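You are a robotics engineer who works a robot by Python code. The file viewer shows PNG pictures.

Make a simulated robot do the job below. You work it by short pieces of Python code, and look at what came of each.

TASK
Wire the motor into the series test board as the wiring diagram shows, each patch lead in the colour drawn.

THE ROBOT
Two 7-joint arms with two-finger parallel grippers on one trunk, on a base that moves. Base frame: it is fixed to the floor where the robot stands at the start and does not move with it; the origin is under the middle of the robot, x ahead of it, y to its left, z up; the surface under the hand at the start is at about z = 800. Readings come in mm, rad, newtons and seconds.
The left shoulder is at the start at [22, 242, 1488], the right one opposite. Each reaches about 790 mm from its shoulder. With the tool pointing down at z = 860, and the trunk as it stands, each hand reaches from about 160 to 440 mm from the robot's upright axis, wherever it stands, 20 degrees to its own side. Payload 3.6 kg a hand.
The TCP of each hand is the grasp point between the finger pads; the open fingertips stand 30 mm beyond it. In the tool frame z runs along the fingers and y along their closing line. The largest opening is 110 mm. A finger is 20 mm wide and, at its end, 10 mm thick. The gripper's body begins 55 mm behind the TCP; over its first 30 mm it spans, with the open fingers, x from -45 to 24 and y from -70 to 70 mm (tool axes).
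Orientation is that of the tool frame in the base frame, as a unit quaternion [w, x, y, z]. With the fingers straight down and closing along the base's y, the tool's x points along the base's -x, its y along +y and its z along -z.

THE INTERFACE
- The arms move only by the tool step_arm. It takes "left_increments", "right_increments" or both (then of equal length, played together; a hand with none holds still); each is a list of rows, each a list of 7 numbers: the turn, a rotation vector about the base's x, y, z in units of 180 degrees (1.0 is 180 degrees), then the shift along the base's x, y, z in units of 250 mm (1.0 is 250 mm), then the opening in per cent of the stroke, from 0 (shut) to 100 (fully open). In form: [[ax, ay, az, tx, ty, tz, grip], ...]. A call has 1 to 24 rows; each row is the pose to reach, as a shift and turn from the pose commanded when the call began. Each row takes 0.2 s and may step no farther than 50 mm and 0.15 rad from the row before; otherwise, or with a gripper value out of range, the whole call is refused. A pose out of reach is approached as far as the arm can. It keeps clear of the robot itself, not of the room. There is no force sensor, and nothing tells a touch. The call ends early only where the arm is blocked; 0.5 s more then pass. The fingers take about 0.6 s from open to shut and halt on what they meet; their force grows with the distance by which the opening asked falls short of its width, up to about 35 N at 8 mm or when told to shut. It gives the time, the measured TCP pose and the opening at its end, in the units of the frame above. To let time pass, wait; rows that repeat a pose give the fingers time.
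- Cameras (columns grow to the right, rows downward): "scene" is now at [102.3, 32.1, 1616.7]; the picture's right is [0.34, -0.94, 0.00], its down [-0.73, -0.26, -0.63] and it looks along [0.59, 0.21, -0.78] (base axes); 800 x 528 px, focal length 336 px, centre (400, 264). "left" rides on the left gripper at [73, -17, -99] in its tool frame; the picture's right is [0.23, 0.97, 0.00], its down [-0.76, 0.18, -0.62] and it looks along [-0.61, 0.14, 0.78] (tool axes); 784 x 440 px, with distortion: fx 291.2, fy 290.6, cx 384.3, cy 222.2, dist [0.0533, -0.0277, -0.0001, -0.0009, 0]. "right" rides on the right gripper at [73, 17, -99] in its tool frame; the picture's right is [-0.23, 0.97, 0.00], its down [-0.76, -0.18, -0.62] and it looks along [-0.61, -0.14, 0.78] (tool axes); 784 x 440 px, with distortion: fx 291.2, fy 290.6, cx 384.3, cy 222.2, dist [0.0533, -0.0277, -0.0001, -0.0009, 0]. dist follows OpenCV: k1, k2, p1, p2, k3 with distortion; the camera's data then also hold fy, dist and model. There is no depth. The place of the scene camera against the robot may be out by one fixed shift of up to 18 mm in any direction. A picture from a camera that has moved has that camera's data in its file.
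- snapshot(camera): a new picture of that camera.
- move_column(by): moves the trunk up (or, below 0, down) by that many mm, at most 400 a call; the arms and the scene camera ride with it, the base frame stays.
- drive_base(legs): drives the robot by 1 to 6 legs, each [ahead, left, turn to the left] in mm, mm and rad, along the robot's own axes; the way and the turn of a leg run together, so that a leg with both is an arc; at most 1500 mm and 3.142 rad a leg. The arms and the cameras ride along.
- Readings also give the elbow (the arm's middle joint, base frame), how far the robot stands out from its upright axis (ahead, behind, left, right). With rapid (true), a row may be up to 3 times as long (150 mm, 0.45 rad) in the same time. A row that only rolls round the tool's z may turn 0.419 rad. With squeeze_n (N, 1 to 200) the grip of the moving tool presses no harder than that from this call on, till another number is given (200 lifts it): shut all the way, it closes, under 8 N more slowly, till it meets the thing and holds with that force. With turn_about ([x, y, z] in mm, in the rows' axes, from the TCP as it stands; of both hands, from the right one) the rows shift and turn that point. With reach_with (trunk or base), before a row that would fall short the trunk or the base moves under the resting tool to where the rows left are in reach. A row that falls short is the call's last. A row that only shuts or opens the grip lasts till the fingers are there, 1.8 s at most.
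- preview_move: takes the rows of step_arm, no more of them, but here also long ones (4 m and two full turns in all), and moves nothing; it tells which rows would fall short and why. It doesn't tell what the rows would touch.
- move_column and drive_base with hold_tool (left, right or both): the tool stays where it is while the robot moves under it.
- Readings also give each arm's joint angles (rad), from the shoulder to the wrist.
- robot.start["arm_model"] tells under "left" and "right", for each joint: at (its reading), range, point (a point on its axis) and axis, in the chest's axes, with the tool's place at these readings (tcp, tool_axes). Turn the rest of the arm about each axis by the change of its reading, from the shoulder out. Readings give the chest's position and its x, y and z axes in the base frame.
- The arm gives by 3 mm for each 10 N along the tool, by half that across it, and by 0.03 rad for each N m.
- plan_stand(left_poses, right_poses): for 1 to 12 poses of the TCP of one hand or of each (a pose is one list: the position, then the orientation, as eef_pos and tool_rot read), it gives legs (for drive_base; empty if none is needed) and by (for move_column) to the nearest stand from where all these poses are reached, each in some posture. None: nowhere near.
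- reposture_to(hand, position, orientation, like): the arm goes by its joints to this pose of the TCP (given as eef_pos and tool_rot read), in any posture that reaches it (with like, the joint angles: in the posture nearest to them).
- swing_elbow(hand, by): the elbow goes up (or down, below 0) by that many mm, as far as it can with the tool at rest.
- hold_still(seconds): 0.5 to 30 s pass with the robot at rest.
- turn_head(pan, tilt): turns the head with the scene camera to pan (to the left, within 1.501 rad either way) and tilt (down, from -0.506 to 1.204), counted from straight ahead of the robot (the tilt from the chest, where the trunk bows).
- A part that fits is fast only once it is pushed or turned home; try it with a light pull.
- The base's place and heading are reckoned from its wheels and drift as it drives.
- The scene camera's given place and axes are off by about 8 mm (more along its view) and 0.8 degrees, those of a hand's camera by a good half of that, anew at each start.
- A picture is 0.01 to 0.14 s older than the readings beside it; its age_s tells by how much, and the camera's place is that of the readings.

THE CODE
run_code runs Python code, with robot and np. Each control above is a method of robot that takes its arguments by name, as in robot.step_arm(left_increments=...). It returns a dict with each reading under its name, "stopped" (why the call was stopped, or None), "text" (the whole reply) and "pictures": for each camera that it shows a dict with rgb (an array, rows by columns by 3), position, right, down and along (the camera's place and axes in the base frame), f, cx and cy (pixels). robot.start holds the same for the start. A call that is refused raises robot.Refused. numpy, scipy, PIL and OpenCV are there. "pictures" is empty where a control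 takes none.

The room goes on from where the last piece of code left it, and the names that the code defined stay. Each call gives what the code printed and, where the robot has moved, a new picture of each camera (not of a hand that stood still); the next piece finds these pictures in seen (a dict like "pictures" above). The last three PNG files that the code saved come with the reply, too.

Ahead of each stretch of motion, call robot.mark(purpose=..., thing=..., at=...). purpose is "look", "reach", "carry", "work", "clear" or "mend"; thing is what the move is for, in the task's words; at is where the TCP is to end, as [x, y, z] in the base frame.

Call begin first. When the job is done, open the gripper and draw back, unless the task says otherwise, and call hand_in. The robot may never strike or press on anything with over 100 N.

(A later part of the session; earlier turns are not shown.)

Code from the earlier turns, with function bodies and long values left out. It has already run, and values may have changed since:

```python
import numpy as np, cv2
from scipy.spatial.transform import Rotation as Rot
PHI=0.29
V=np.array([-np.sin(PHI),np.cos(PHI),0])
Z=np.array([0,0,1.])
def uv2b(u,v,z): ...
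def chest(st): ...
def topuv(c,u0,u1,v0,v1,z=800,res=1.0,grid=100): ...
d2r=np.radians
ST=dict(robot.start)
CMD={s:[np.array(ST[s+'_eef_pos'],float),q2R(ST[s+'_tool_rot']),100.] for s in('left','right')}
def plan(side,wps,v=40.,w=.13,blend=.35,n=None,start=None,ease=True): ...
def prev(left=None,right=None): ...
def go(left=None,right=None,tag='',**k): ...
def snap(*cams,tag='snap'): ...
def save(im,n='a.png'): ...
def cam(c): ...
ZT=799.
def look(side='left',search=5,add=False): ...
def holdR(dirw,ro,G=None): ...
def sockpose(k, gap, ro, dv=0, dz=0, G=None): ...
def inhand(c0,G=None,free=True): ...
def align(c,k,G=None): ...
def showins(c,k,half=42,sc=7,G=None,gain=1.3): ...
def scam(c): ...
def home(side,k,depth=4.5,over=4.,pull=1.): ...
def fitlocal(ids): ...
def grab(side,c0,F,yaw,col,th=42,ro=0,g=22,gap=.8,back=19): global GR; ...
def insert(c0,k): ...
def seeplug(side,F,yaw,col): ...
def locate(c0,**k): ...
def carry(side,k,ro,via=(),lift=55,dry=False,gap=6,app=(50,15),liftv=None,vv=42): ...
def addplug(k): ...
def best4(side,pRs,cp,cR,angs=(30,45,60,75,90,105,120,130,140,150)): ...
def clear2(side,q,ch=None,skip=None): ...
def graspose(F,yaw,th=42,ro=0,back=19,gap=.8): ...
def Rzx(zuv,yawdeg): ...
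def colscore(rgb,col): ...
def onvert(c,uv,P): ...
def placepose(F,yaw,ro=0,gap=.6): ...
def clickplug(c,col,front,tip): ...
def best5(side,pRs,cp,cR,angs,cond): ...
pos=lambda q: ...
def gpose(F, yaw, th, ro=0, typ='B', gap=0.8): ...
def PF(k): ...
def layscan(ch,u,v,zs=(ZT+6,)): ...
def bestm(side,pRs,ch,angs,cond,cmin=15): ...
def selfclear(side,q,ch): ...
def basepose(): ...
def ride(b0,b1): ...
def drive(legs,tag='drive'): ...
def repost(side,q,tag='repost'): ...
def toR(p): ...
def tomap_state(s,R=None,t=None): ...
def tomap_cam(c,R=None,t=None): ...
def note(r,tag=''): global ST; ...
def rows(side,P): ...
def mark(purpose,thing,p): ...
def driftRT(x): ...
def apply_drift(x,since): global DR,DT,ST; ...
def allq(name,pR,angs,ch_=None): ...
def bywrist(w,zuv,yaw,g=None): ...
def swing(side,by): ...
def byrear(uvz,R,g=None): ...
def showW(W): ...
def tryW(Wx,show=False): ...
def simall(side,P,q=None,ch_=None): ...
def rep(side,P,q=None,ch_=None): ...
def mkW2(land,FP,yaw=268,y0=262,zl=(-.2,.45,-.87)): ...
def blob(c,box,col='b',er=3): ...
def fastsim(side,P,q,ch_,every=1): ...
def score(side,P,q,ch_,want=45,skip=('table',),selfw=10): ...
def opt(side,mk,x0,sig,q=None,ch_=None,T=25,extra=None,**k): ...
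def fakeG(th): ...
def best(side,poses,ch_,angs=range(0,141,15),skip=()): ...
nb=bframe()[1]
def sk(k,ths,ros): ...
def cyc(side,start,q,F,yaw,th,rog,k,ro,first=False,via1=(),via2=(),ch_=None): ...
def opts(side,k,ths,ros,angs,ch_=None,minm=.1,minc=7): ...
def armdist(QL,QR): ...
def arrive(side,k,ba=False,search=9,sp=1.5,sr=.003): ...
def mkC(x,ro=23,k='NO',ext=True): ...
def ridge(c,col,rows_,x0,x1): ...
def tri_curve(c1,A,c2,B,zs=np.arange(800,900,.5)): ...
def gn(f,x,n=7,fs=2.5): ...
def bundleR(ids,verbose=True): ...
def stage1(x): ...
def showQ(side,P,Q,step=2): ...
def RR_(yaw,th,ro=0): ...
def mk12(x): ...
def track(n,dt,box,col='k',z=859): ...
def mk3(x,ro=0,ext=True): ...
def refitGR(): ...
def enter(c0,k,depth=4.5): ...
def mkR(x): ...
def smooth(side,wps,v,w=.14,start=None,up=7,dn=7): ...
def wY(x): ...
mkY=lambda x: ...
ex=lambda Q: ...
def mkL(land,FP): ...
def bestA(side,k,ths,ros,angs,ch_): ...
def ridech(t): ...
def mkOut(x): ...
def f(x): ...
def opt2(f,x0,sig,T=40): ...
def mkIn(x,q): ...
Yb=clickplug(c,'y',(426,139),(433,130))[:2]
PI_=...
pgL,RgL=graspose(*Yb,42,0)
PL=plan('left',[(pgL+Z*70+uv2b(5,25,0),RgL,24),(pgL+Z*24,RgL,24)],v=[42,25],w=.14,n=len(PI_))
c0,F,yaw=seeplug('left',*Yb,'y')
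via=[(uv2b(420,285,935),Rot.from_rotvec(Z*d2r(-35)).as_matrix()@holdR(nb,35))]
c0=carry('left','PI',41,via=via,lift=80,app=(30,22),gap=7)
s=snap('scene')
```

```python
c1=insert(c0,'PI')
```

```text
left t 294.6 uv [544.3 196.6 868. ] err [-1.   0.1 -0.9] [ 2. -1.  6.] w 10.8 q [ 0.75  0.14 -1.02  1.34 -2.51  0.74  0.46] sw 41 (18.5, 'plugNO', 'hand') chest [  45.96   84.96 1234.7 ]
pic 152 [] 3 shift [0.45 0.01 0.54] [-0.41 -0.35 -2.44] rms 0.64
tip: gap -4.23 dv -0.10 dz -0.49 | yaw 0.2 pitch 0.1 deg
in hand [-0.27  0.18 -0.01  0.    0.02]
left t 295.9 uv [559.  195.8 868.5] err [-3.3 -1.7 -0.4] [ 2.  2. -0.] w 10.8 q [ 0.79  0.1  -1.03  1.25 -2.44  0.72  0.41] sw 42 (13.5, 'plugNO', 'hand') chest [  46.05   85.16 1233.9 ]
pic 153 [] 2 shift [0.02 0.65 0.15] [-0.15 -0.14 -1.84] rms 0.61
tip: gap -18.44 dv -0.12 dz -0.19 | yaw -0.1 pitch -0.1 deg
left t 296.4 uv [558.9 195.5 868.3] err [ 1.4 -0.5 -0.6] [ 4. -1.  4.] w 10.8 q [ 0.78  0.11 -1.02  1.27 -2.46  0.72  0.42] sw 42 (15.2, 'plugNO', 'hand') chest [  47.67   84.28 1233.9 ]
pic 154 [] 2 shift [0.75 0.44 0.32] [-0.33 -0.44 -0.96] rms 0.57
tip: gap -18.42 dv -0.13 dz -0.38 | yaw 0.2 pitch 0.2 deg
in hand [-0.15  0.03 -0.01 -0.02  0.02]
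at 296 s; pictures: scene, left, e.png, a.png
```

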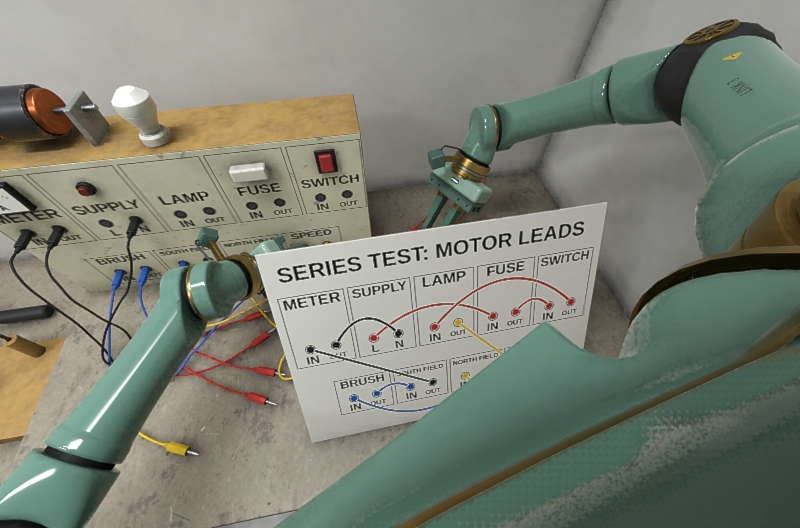

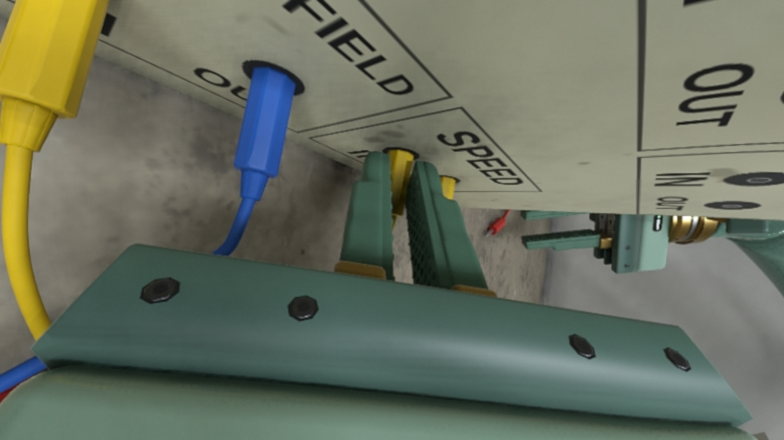

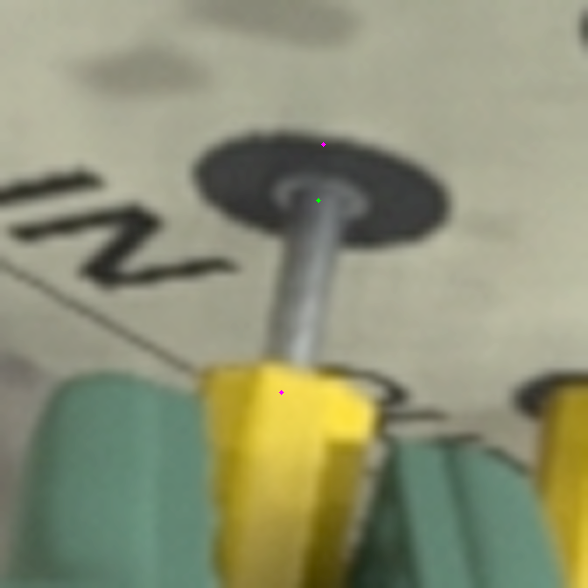

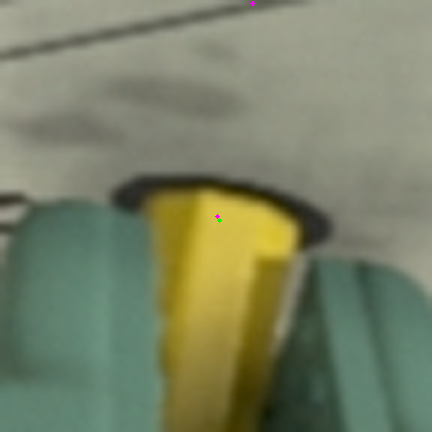

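```python
addplug('PI');ch=chest(ST)
R1b=(uv2b(441,250,ZT+6),PHI+d2r(-57))
p,R,g=CMD['left'];pgL,RgL=graspose(*R1b,42,0)
P1=plan('left',[(p-R[:,2]*45+Z*8,R,22),(pgL+Z*85+uv2b(15,0,0),RgL,24),(pgL+Z*62,RgL,24)],v=[22,40,25],w=.14,start=[p,R,22]);Q1=rep('left',P1);showQ('left',P1,Q1);prev(left=P1)
```

```text
14 rows; env (15.2, 'plugNO', 'hand') 0 self 105 0 margin 0.34 err 0.0 q [ 1.04  0.62 -1.37  1.73 -2.02  0.94 -0.76] sw 75
0 [551. 201. 876.] [ 0.78  0.15 -1.02  1.33 -2.48  0.76  0.44] 42 (15.2, 'plugNO', 'hand') 105
2 [527. 218. 900.] [ 0.76  0.25 -1.01  1.52 -2.52  0.84  0.49] 45 (38.2, 'plugNO', 'hand') 116
4 [507. 231. 905.] [ 0.84  0.36 -1.1   1.57 -2.33  0.83  0.21] 54 (53.0, 'plugNO', 'hand') 141
6 [489. 244. 908.] [ 0.91  0.44 -1.18  1.61 -2.18  0.85 -0.07] 61 (67.2, 'board', 'hand') 160
8 [470. 256. 910.] [ 0.98  0.5  -1.25  1.64 -2.07  0.89 -0.35] 67 (77.6, 'card', 'hand') 175
10 [451. 269. 913.] [ 1.05  0.56 -1.32  1.69 -2.01  0.95 -0.61] 71 (78.2, 'card', 'hand') 186
12 [429. 277. 900.] [ 1.06  0.61 -1.37  1.73 -2.01  0.96 -0.76] 75 (82.9, 'card', 'hand') 187
13 [424. 277. 892.] [ 1.04  0.62 -1.37  1.73 -2.02  0.94 -0.76] 75 (82.9, 'card', 'hand') 186
preview: every row is in reach
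at 296 s; pictures: scene
```

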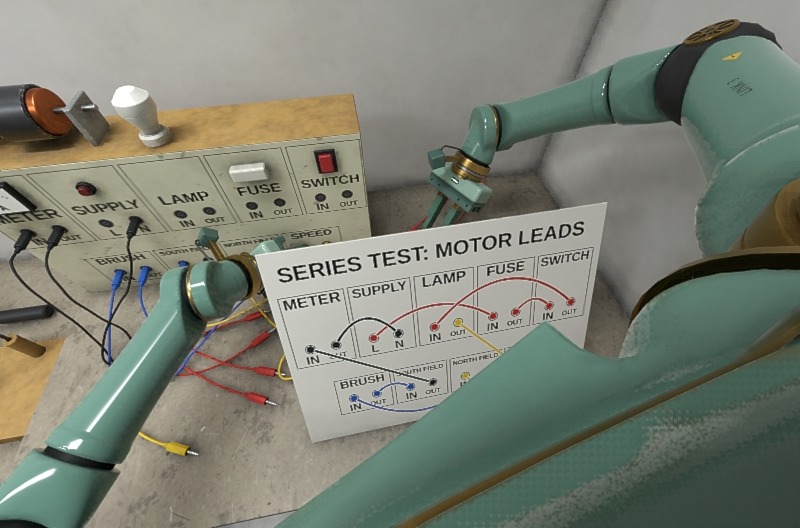

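```python
mark('clear','yellow plug in SPEED IN',P1[2][0]);go(left=[(p,R,22)],tag='open')
mark('reach','first red patch lead',pgL);r=go(left=P1,tag='pre')
c0=look('left');c=locate(c0,sp=1.2,sr=.003);s=snap('scene')
save(topuv(c,330,590,130,400,z=806,res=.3,grid=20),'top.png');save(cv2.resize(s['rgb'][230:470,80:340],None,fx=4,fy=4,interpolation=cv2.INTER_CUBIC),'z.png')
```

```text
left t 297.0 uv [557.1 195.6 867.1] err [-0.3 -0.9 -1.8] [ 2. -4.  4.] w 25.2 q [ 0.77  0.11 -1.02  1.27 -2.47  0.72  0.42] sw 41 (14.3, 'plugPI', 'hand') chest [  47.17   83.87 1233.9 ]
left t 300.3 uv [424.4 275.3 890.9] err [ 1.  -1.  -0.7] [-2.  2.  2.] w 25.9 q [ 1.04  0.61 -1.37  1.73 -2.02  0.94 -0.76] sw 74 (82.3, 'card', 'hand') chest [  47.16   84.87 1234.5 ]
pic 155 [] 8 shift [-0.01 -0.31 -0.47] [ 1.25  0.41 -1.97] rms 0.43
at 300 s; pictures: scene, left, top.png, z.png
```

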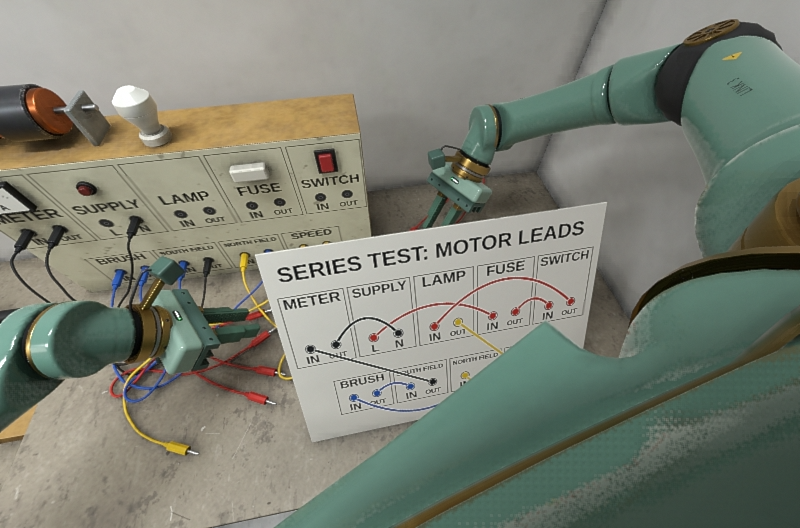

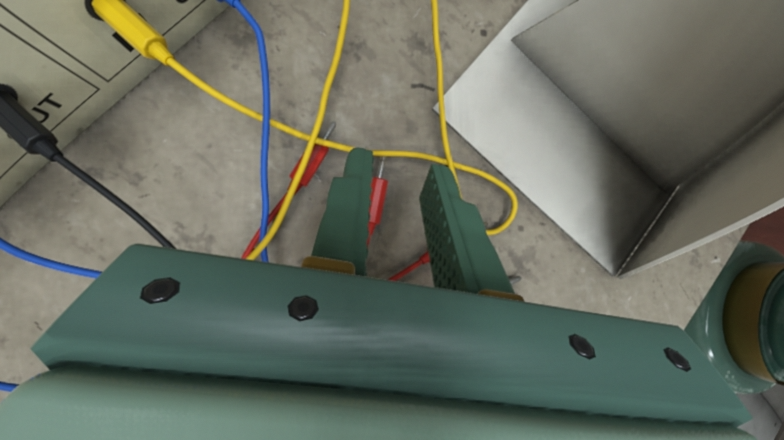

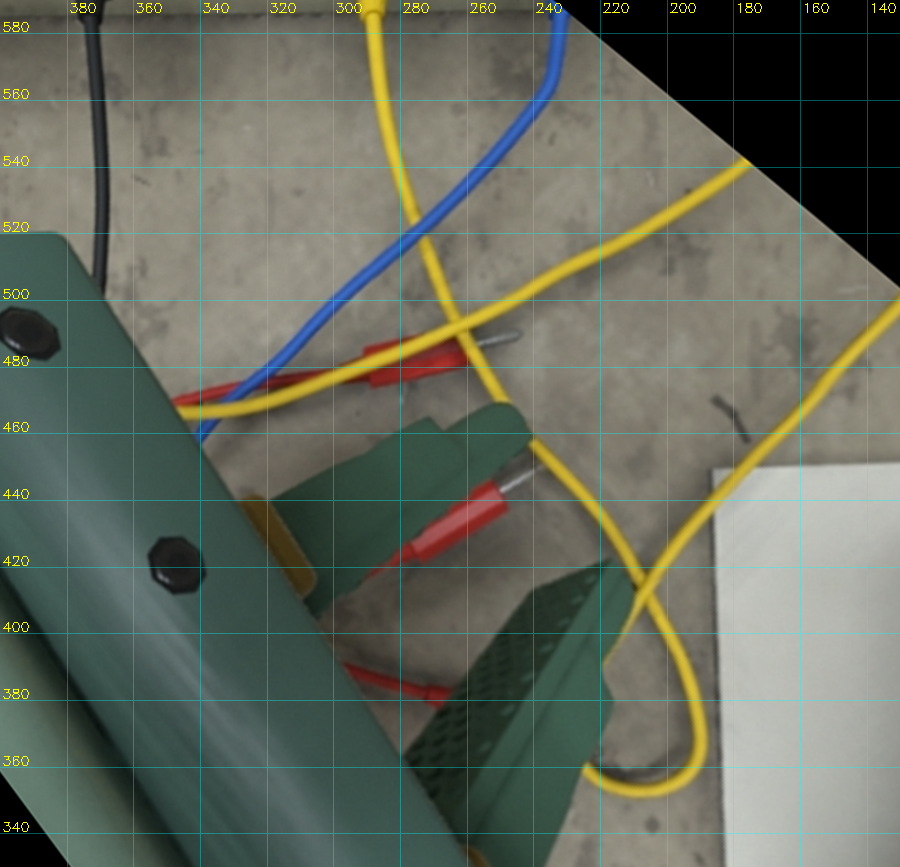

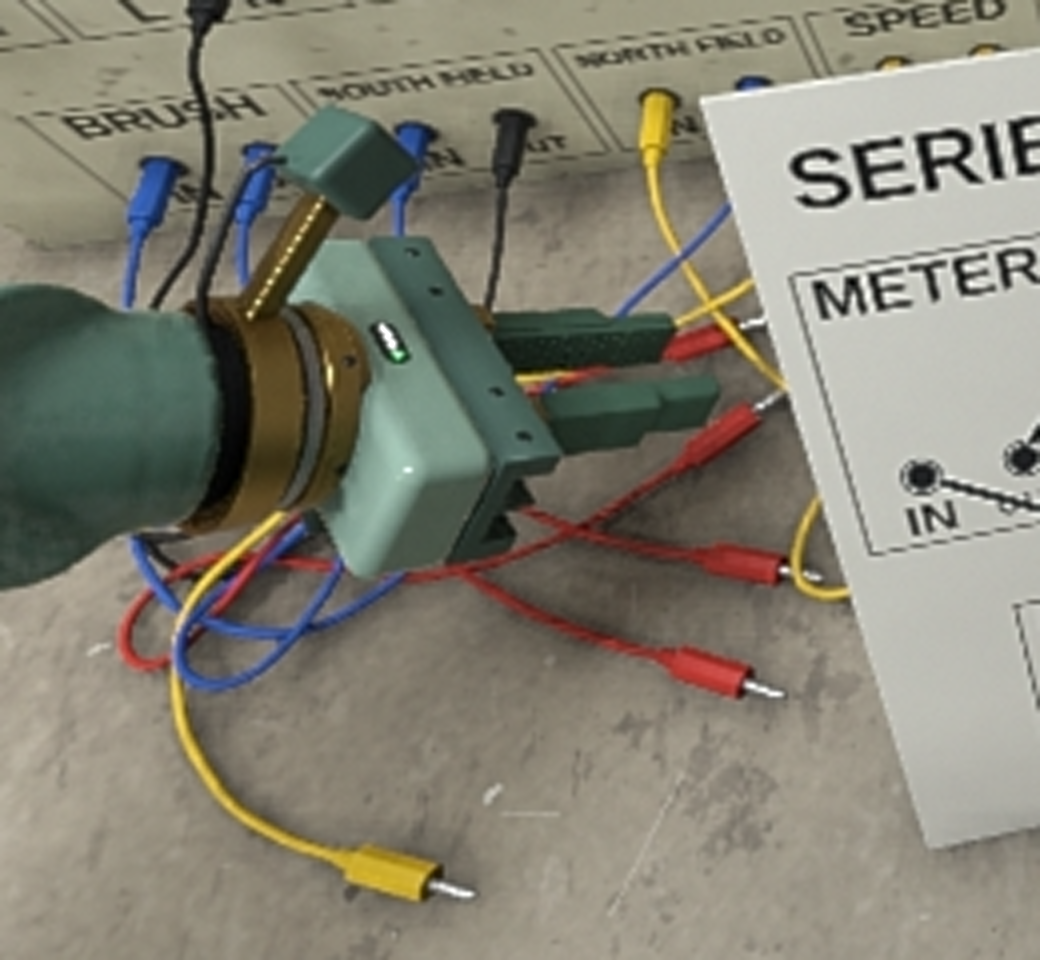

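```python
cL=cam(c0);cS=scam(s)
def Z4(pts): return np.array(pts,float)/4+[80-.375,230-.375]
print('Y2');tri_curve(cL,np.array([(331,82),(319,122),(305,160),(290,198),(275,228),(255,255)],float),cS,Z4([(755,283),(715,303),(678,322),(620,350),(570,375),(520,380)]))
print('blue');tri_curve(cL,np.array([(266,80),(266,115),(265,150),(264,190),(265,225)],float),cS,Z4([(728,208),(700,240),(660,275),(620,316),(580,355),(545,392)]))
print('Y1');tri_curve(cL,np.array([(200,83),(240,108),(285,130),(330,144)],float),cS,Z4([(652,175),(662,225),(690,275),(725,322),(760,365),(785,388)]))
R1a=clickplug(cL,'r',(323,143),(334,124))[:2];R1b=clickplug(cL,'r',(380,179),(384,157))[:2]
```

```text
Y2
[331.  82.] [493.5 241.5 849.5] 7.2
[319. 122.] [489.9 256.5 828.5] 0.1
[305. 160.] [480.  278.8 828.5] 0.0
[290. 198.] [470.7 300.9 828. ] 0.1
[275. 228.] [465.2 319.4 825. ] 0.0
[255. 255.] [462.7 338.2 823.5] 0.0
blue
[266.  80.] [518.7 263.6 844. ] 0.1
[266. 115.] [507.8 276.7 840. ] 0.0
[265. 150.] [496.1 290.7 837.5] 0.0
[264. 190.] [483.1 307.2 831.5] 0.1
[265. 225.] [469.5 321.3 829.5] 0.0
Y1
[200.  83.] [532.7 288.9 853. ] 0.1
[240. 108.] [514.  284.4 850. ] 0.1
[285. 130.] [495.5 275.6 840. ] 0.1
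[330. 144.] [475.3 262.6 833.5] 0.1
plug [486.55 260.9  805.85] yaw -76.9 (43, 60, 0.39)
plug [441.98 251.18 805.85] yaw -58.6 (29, 58, 0.13)
at 300 s; pictures: none, as the robot has not moved
```

```python
c1=grab('left',c0,*R1b,'r',th=42,g=20)
p0,R0,_=CMD['left']
carry('left','L',8,liftv=-R0[:,2]*45+Z*35,dry=True,app=(55,8),gap=7)
```

```text
left t 302.4 uv [425.3 280.  829.4] err [ 0.   0.5 -1.8] [-3. -6.  5.] w 10.6 q [ 0.95  0.56 -1.38  1.55 -1.93  0.84 -0.95] sw 74 (42.0, 'table', 'hand') chest [  46.96   84.77 1234.6 ]
pic 155 [] 12 shift [ 0.01 -0.3  -0.34] [ 0.2   0.26 -1.23]
pic 157 [] 6 shift [0.2  0.27 0.43] [ 0.62 -0.42 -0.35]
plug moved [0.92 0.63 0.  ] in tool [ 8.18  0.39 39.72] [0.74 0.   0.67] (42, 0.23) corner over table 0.9
0 [422. 285. 845.] [ 0.97  0.58 -1.38  1.6  -1.94  0.87 -0.93] 75 (56.8, 'table', 'hand')
1 [416. 294. 870.] [ 1.01  0.64 -1.37  1.68 -1.94  0.91 -0.9 ] 76 (81.8, 'table', 'hand')
2 [413. 305. 893.] [ 1.04  0.68 -1.36  1.73 -1.92  0.95 -0.9 ] 77 (105.0, 'table', 'hand')
3 [416. 321. 910.] [ 1.05  0.73 -1.32  1.78 -1.96  0.94 -0.76] 77 (106.6, 'plugN', 'hand')
4 [425. 341. 924.] [ 1.05  0.76 -1.29  1.8  -2.02  0.93 -0.6 ] 76 (101.0, 'plugN', 'hand')
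5 [433. 361. 937.] [ 1.05  0.78 -1.25  1.81 -2.09  0.93 -0.44] 76 (100.2, 'plugN', 'hand')
6 [442. 381. 950.] [ 1.06  0.8  -1.22  1.83 -2.17  0.94 -0.28] 75 (91.8, 'plugN', 'hand')
7 [450. 401. 964.] [ 1.07  0.81 -1.19  1.83 -2.25  0.97 -0.13] 75 (85.2, 'plugN', 'hand')
8 [459. 421. 977.] [ 1.08  0.81 -1.16  1.82 -2.33  1.02  0.02] 74 (81.8, 'plugN', 'hand')
9 [467. 441. 990.] [ 1.1   0.81 -1.14  1.81 -2.41  1.07  0.15] 73 (80.0, 'plugN', 'hand')
10 [480. 455. 998.] [ 1.12  0.78 -1.12  1.78 -2.48  1.13  0.25] 72 (72.1, 'plugN', 'hand')
11 [499. 458. 998.] [ 1.15  0.73 -1.13  1.69 -2.46  1.12  0.21] 71 (56.8, 'plugN', 'hand')
12 [520. 458. 995.] [ 1.17  0.67 -1.14  1.59 -2.45  1.1   0.18] 70 (39.7, 'plugN', 'hand')
13 [530. 459. 993.] [ 1.18  0.64 -1.14  1.54 -2.44  1.1   0.16] 70 (33.2, 'plugN', 'hand')
sim left 14 rows; worst (33.2, 'plugN', 'hand', 13) margin 0.38 err 0.0 q [ 1.18  0.64 -1.14  1.54 -2.44  1.1   0.16] swivel 70
preview: every row is in reach
at 302 s; pictures: scene, left, a.png
```

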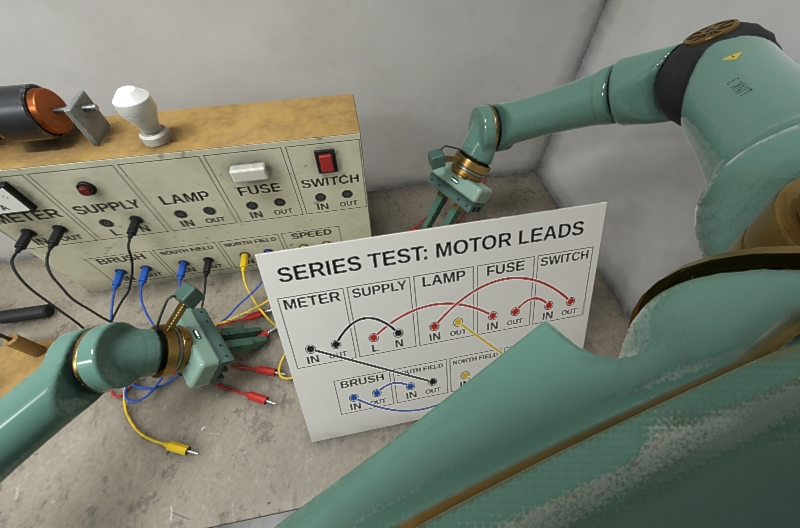

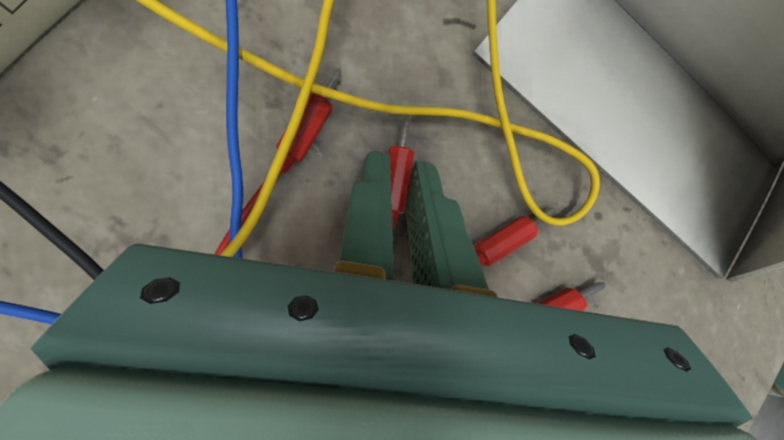

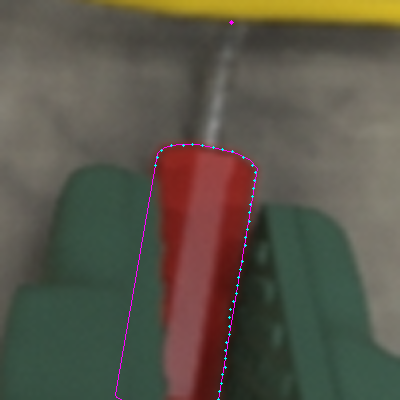

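```python
c0=carry('left','L',8,liftv=-R0[:,2]*45+Z*45,app=(60,18),gap=7,vv=36)
s=snap('scene');save(cv2.resize(s['rgb'][200:470,40:340],None,fx=3.5,fy=3.5,interpolation=cv2.INTER_CUBIC),'z.png')
```

```text
sim left 15 rows; worst (33.2, 'plugN', 'hand', 14) margin 0.39 err 0.0 q [ 1.18  0.64 -1.14  1.54 -2.43  1.09  0.16] swivel 70
preview: every row is in reach
left t 305.8 uv [529.4 458.5 991.1] err [-0.2 -0.1 -2.4] [2. 2. 3.] w 10.6 q [ 1.18  0.64 -1.15  1.54 -2.44  1.09  0.17] sw 70 (32.1, 'plugN', 'hand') chest [  45.58   83.45 1234.4 ]
pic 158 ['L', 'LI'] 6 shift [ 1.88  0.09 -1.2 ] [-0.94  0.3  -2.07] rms 0.39
tip: gap 5.34 dv -0.65 dz -2.81 | yaw -0.0 pitch -0.1 deg
in hand [ 0.11  0.28 -0.04 -0.14  0.02] at grasp [ 0.02  0.32 -0.01 -0.01  0.  ]
at 306 s; pictures: scene, left, a.png, z.png
```

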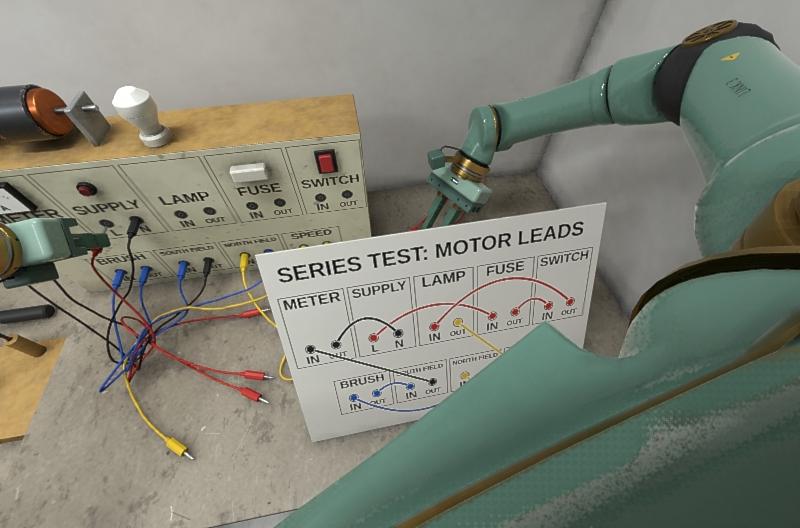

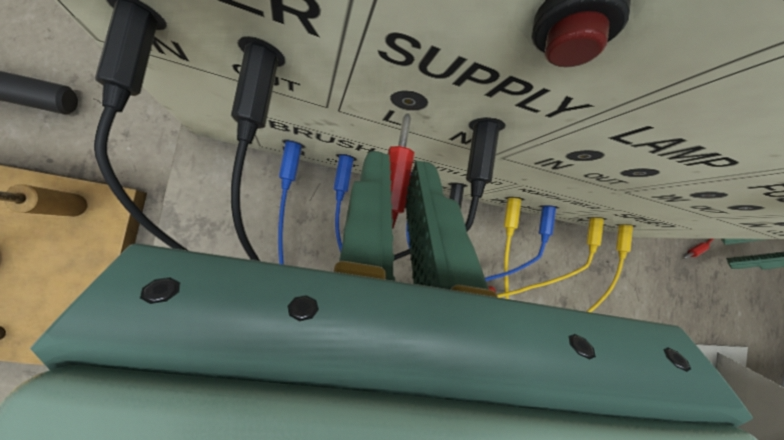

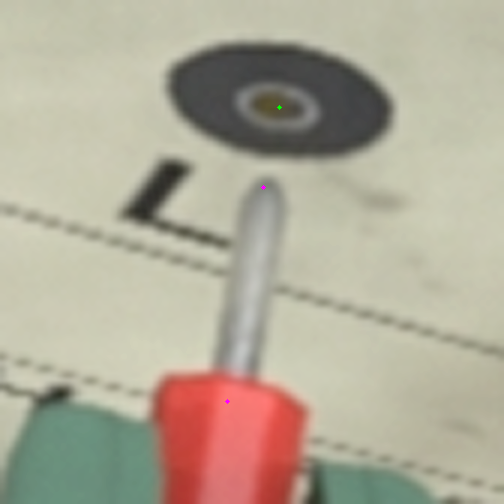

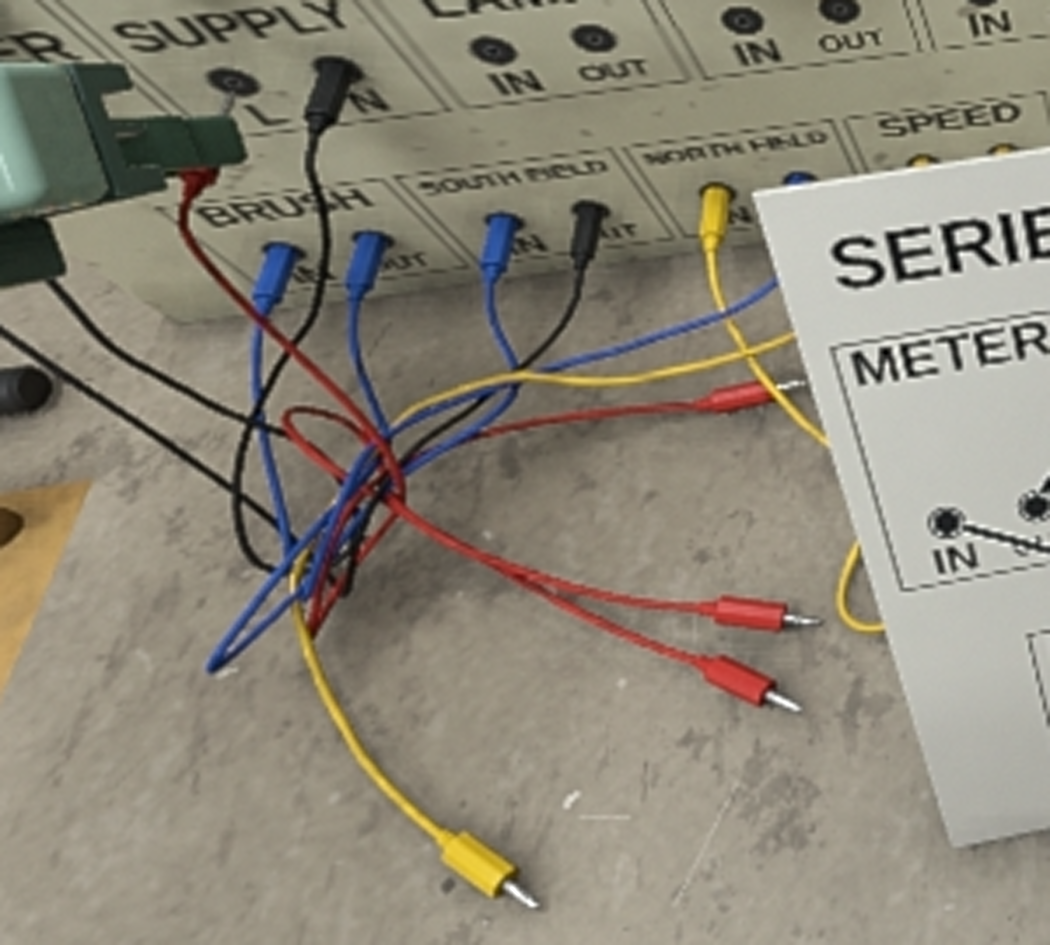

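```python
c1=insert(c0,'L')
s=snap('scene');save(cv2.resize(s['rgb'][200:470,40:340],None,fx=3.5,fy=3.5,interpolation=cv2.INTER_CUBIC),'z.png')
```

```text
left t 307.6 uv [537.7 459.5 992.5] err [-1.8 -0.4 -3.8] [1. 8. 3.] w 10.6 q [ 1.2   0.61 -1.16  1.5  -2.42  1.09  0.14] sw 70 (30.1, 'button', 'hand') chest [  45.86   84.95 1235.1 ]
pic 160 ['L'] 4 shift [1.21 0.43 0.07] [-0.04 -0.75 -0.93] rms 0.66
tip: gap -2.10 dv 0.24 dz -0.55 | yaw -0.0 pitch -0.5 deg
in hand [-0.03  0.25 -0.02 -0.02  0.02]
CHECK ENTRY
at 309 s; pictures: scene, left, e.png, z.png
```

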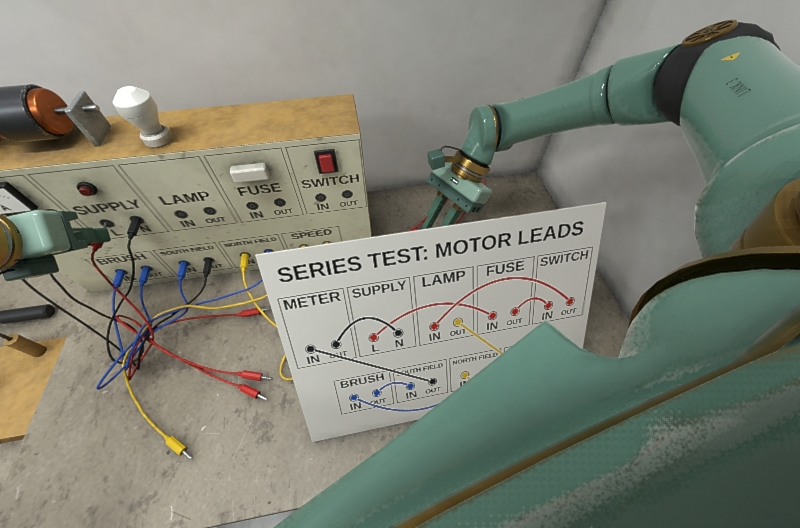

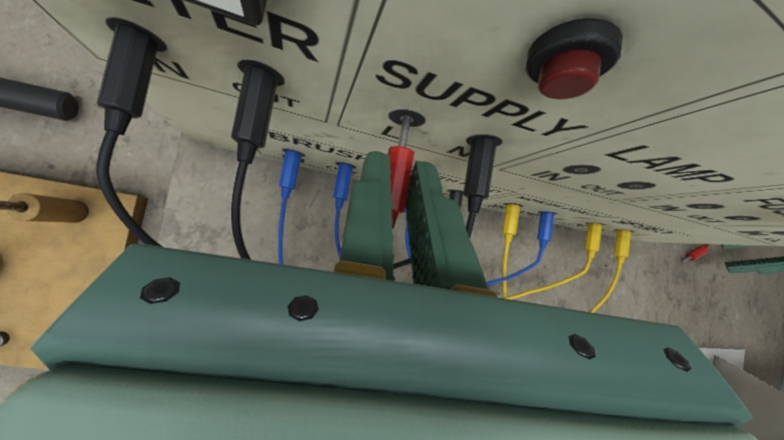

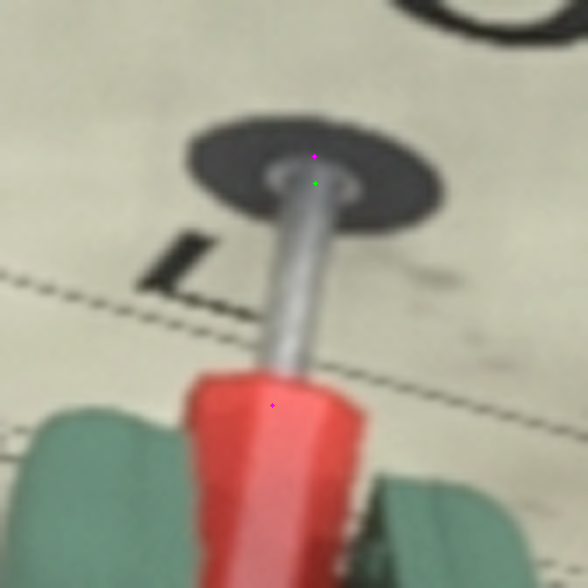

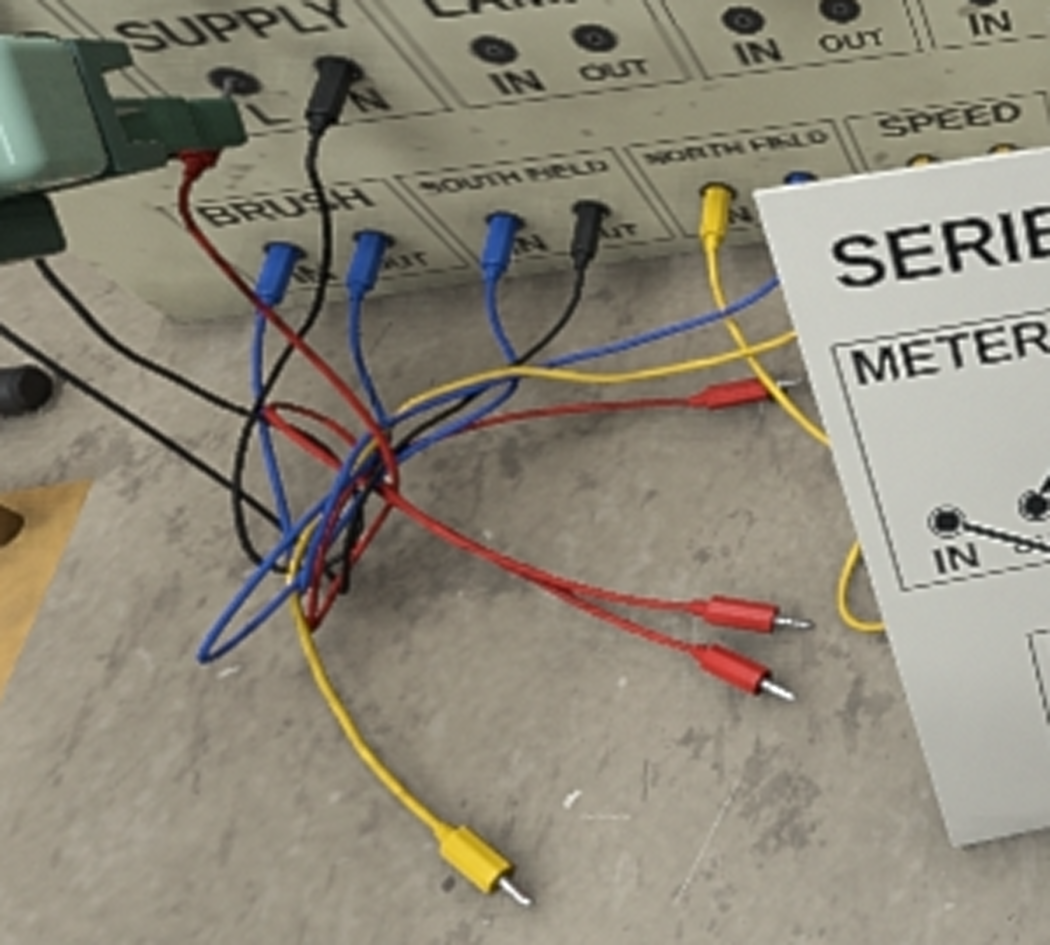

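```python
def nudge(side,k,dv,dz,dn):
    p,R,_=CMD[side];o=V*dv+Z*dz;go(**{side:[(p+o,R,0),(p+o+nb*dn,R,0)]},tag='enter2')
    c1=look(side);c=locate(c1,sp=1.5,sr=.003);align(c,k);print(inhand(c1)[0]);save(showins(c,k,half=24,sc=14,gain=1.3),'e.png');return c1
c1=nudge('left','L',-.3,1.2,1.2)
```

```text
left t 309.0 uv [537.8 459.3 992.6] err [-2.8 -0.6 -4.9] [-2. 13.  1.] w 10.6 q [ 1.2   0.61 -1.16  1.5  -2.42  1.1   0.14] sw 70 (30.8, 'button', 'hand') chest [  45.85   85.15 1235.2 ]
pic 162 ['L'] 4 shift [ 1.59 -0.01  0.31] [ 0.17 -0.96 -2.74] rms 0.44
tip: gap -2.23 dv 0.14 dz -0.70 | yaw -0.1 pitch -0.6 deg
[ 0.04  0.26 -0.03 -0.08  0.02]
at 309 s; pictures: scene, e.png
```

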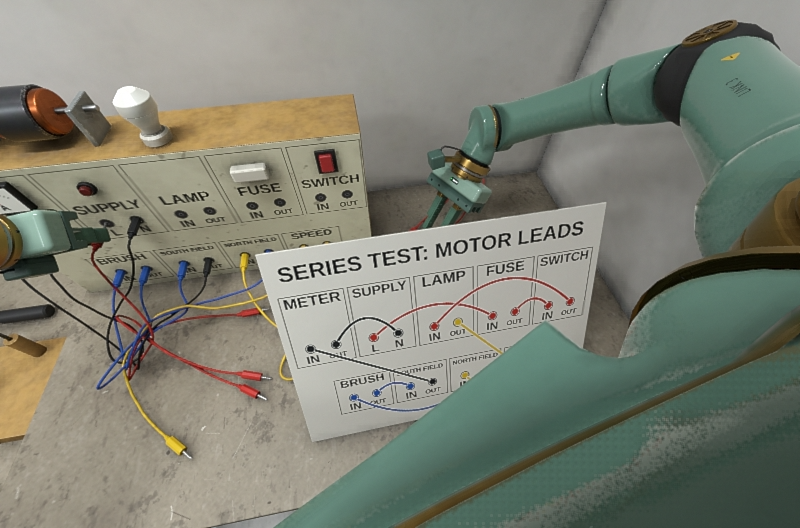

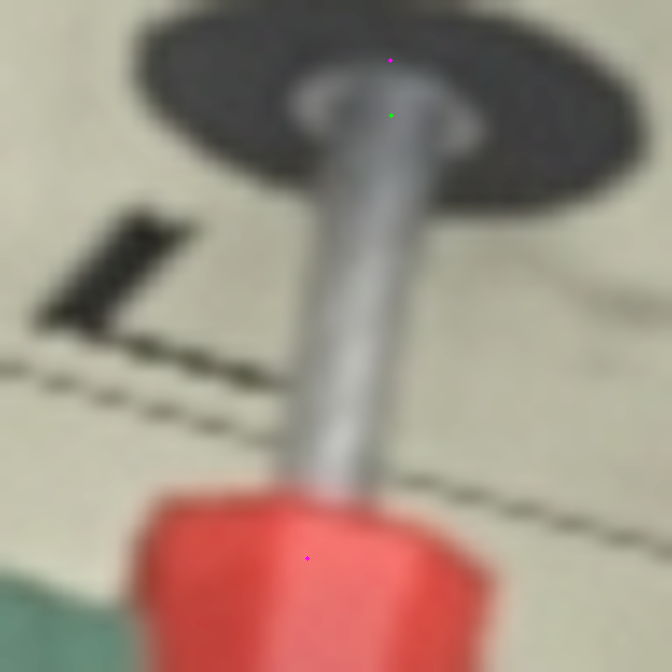

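```python
mark('mend','red plug at SUPPLY L',CMD['left'][0]-nb*7.5)
p,R,_=CMD['left'];go(left=[(p-nb*4-Z*.6,R,0),(p-nb*7.5-Z*1.2,R,0)],tag='back')
c0=look('left');c=locate(c0,sp=1.5,sr=.003);align(c,'L');print(inhand(c0)[0]);save(showins(c,'L',half=24,sc=14,gain=1.3),'e.png')
c=locate(c0,sp=.6,sr=.0015);align(c,'L')
```

```text
left t 309.8 uv [533.  459.  993.7] err [-0.2 -0.1 -2.6] [ 4. -4. -0.] w 10.6 q [ 1.19  0.63 -1.15  1.53 -2.43  1.09  0.16] sw 70 (32.6, 'plugN', 'hand') chest [  46.06   84.96 1235.3 ]
pic 163 ['L', 'LI'] 4 shift [ 1.28 -0.3   0.11] [-1.35  0.98 -0.63] rms 0.30
tip: gap 1.85 dv -0.30 dz 0.35 | yaw -0.0 pitch 0.1 deg
[-0.05  0.26 -0.02 -0.01  0.01]
pic 163 ['L', 'LI'] 4 shift [ 1.21 -0.33  0.11] [-0.99  0.26 -0.15] rms 0.57
tip: gap 1.90 dv -0.28 dz 0.40 | yaw 0.0 pitch 0.1 deg
at 310 s; pictures: scene, left, e.png
```

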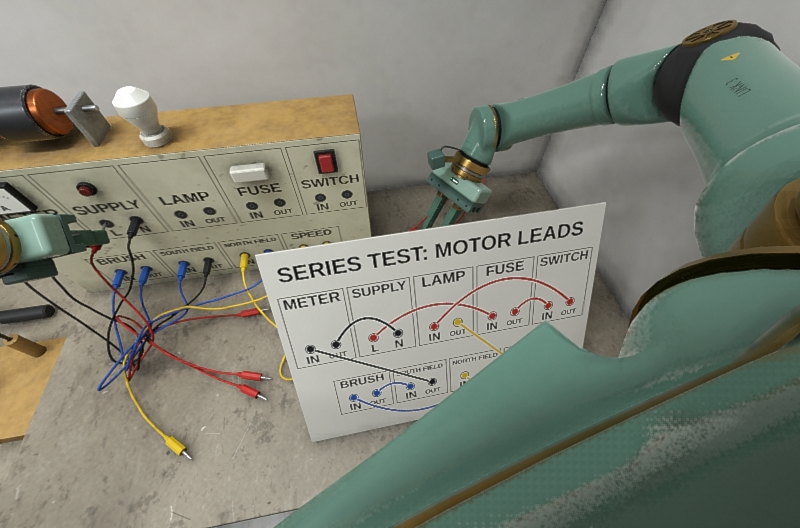

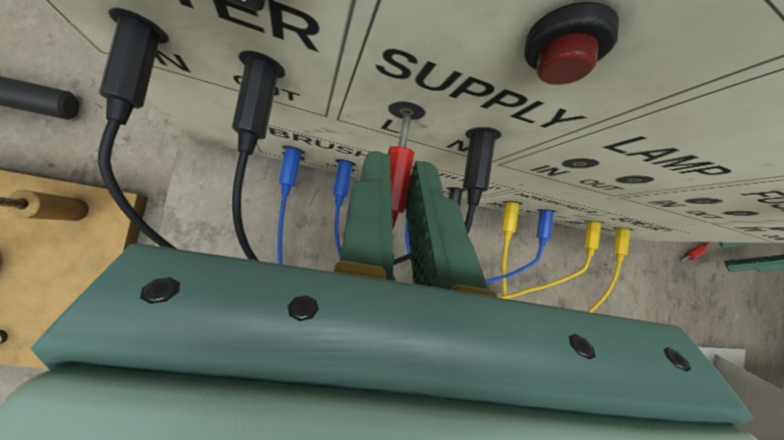

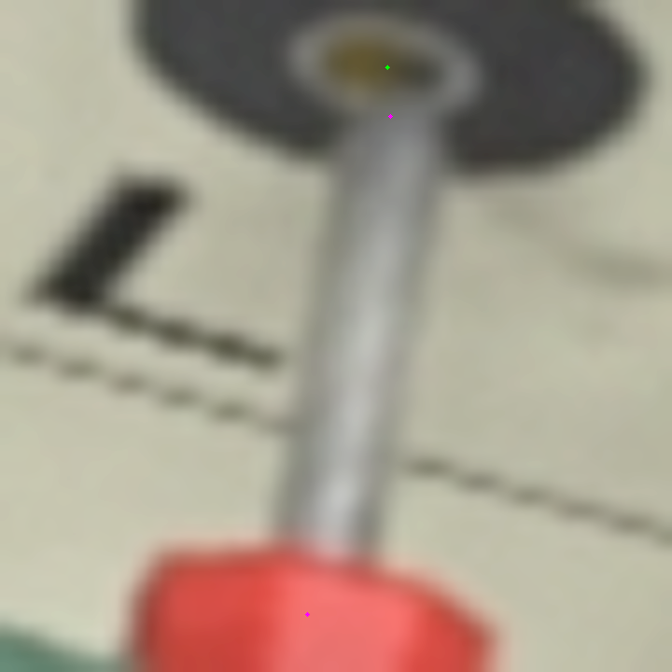

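```python
p,R,_=CMD['left'];o=V*.45-Z*1.4
mark('work','red plug into SUPPLY L',p+o+nb*20)
go(left=[(p+o,R,0),(p+o+nb*1.5,R,0),(p+o+nb*4,R,0),(p+o+nb*6.6,R,0)],tag='enter')
c1=look('left');c=locate(c1,sp=1.,sr=.002);align(c,'L');print(inhand(c1)[0]);save(showins(c,'L',half=24,sc=14,gain=1.3),'e.png')
```

```text
left t 310.8 uv [539.9 458.3 992.5] err [ 0.5 -1.1 -2.4] [-1.  4. -3.] w 10.6 q [ 1.2   0.61 -1.15  1.49 -2.42  1.08  0.14] sw 70 (29.4, 'plugN', 'hand') chest [  46.36   84.86 1235.2 ]
pic 164 ['L'] 4 shift [ 1.14  0.56 -0.22] [ 0.13 -1.16 -1.1 ] rms 0.42
tip: gap -4.52 dv 0.05 dz -1.35 | yaw -0.1 pitch -0.2 deg
[ 0.11  0.25 -0.04 -0.09  0.02]
at 311 s; pictures: scene, left, e.png
```

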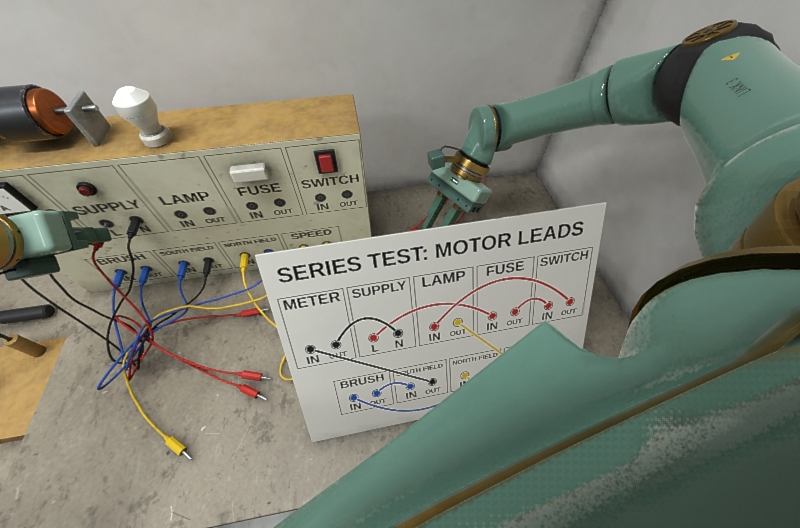

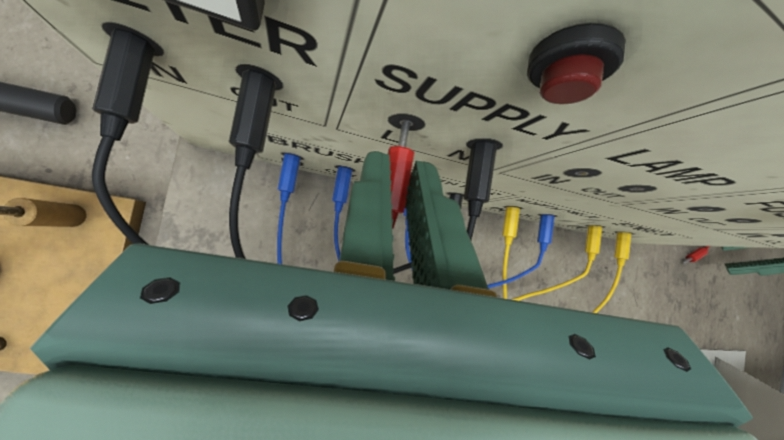

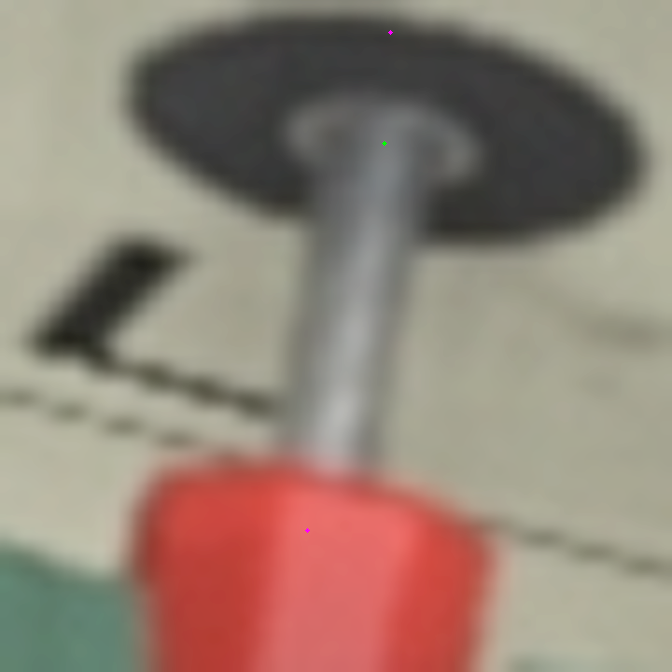

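```python
c1=home('left','L',depth=4.5)
s=snap('scene');save(cv2.resize(s['rgb'][200:470,40:340],None,fx=3.5,fy=3.5,interpolation=cv2.INTER_CUBIC),'z.png')
```

```text
left t 312.1 uv [552.6 458.8 993.3] err [-4.3 -2.3 -1.6] [-3. 10. -1.] w 10.6 q [ 1.22  0.56 -1.16  1.41 -2.4   1.08  0.11] sw 69 (19.6, 'button', 'hand') chest [  45.56   84.55 1235.2 ]
pic 165 [] 2 shift [ 1.06 -0.09  0.  ] [-0.11 -1.01 -0.63] rms 0.65
tip: gap -18.29 dv -0.02 dz -1.27 | yaw -0.0 pitch -0.5 deg
left t 312.9 uv [552.3 458.7 993. ] err [ 0.3 -1.  -1.9] [0. 2. 0.] w 10.6 q [ 1.21  0.57 -1.16  1.43 -2.41  1.07  0.12] sw 69 (20.2, 'button', 'hand') chest [  48.27   83.69 1235.2 ]
pic 166 [] 2 shift [ 1.88  0.07 -0.04] [ 0.05 -1.34 -0.75] rms 1.08
tip: gap -17.89 dv -0.16 dz -0.91 | yaw -0.0 pitch -0.1 deg
in hand [ 0.22  0.25 -0.01 -0.02  0.02]
at 313 s; pictures: scene, left, a.png, z.png
```

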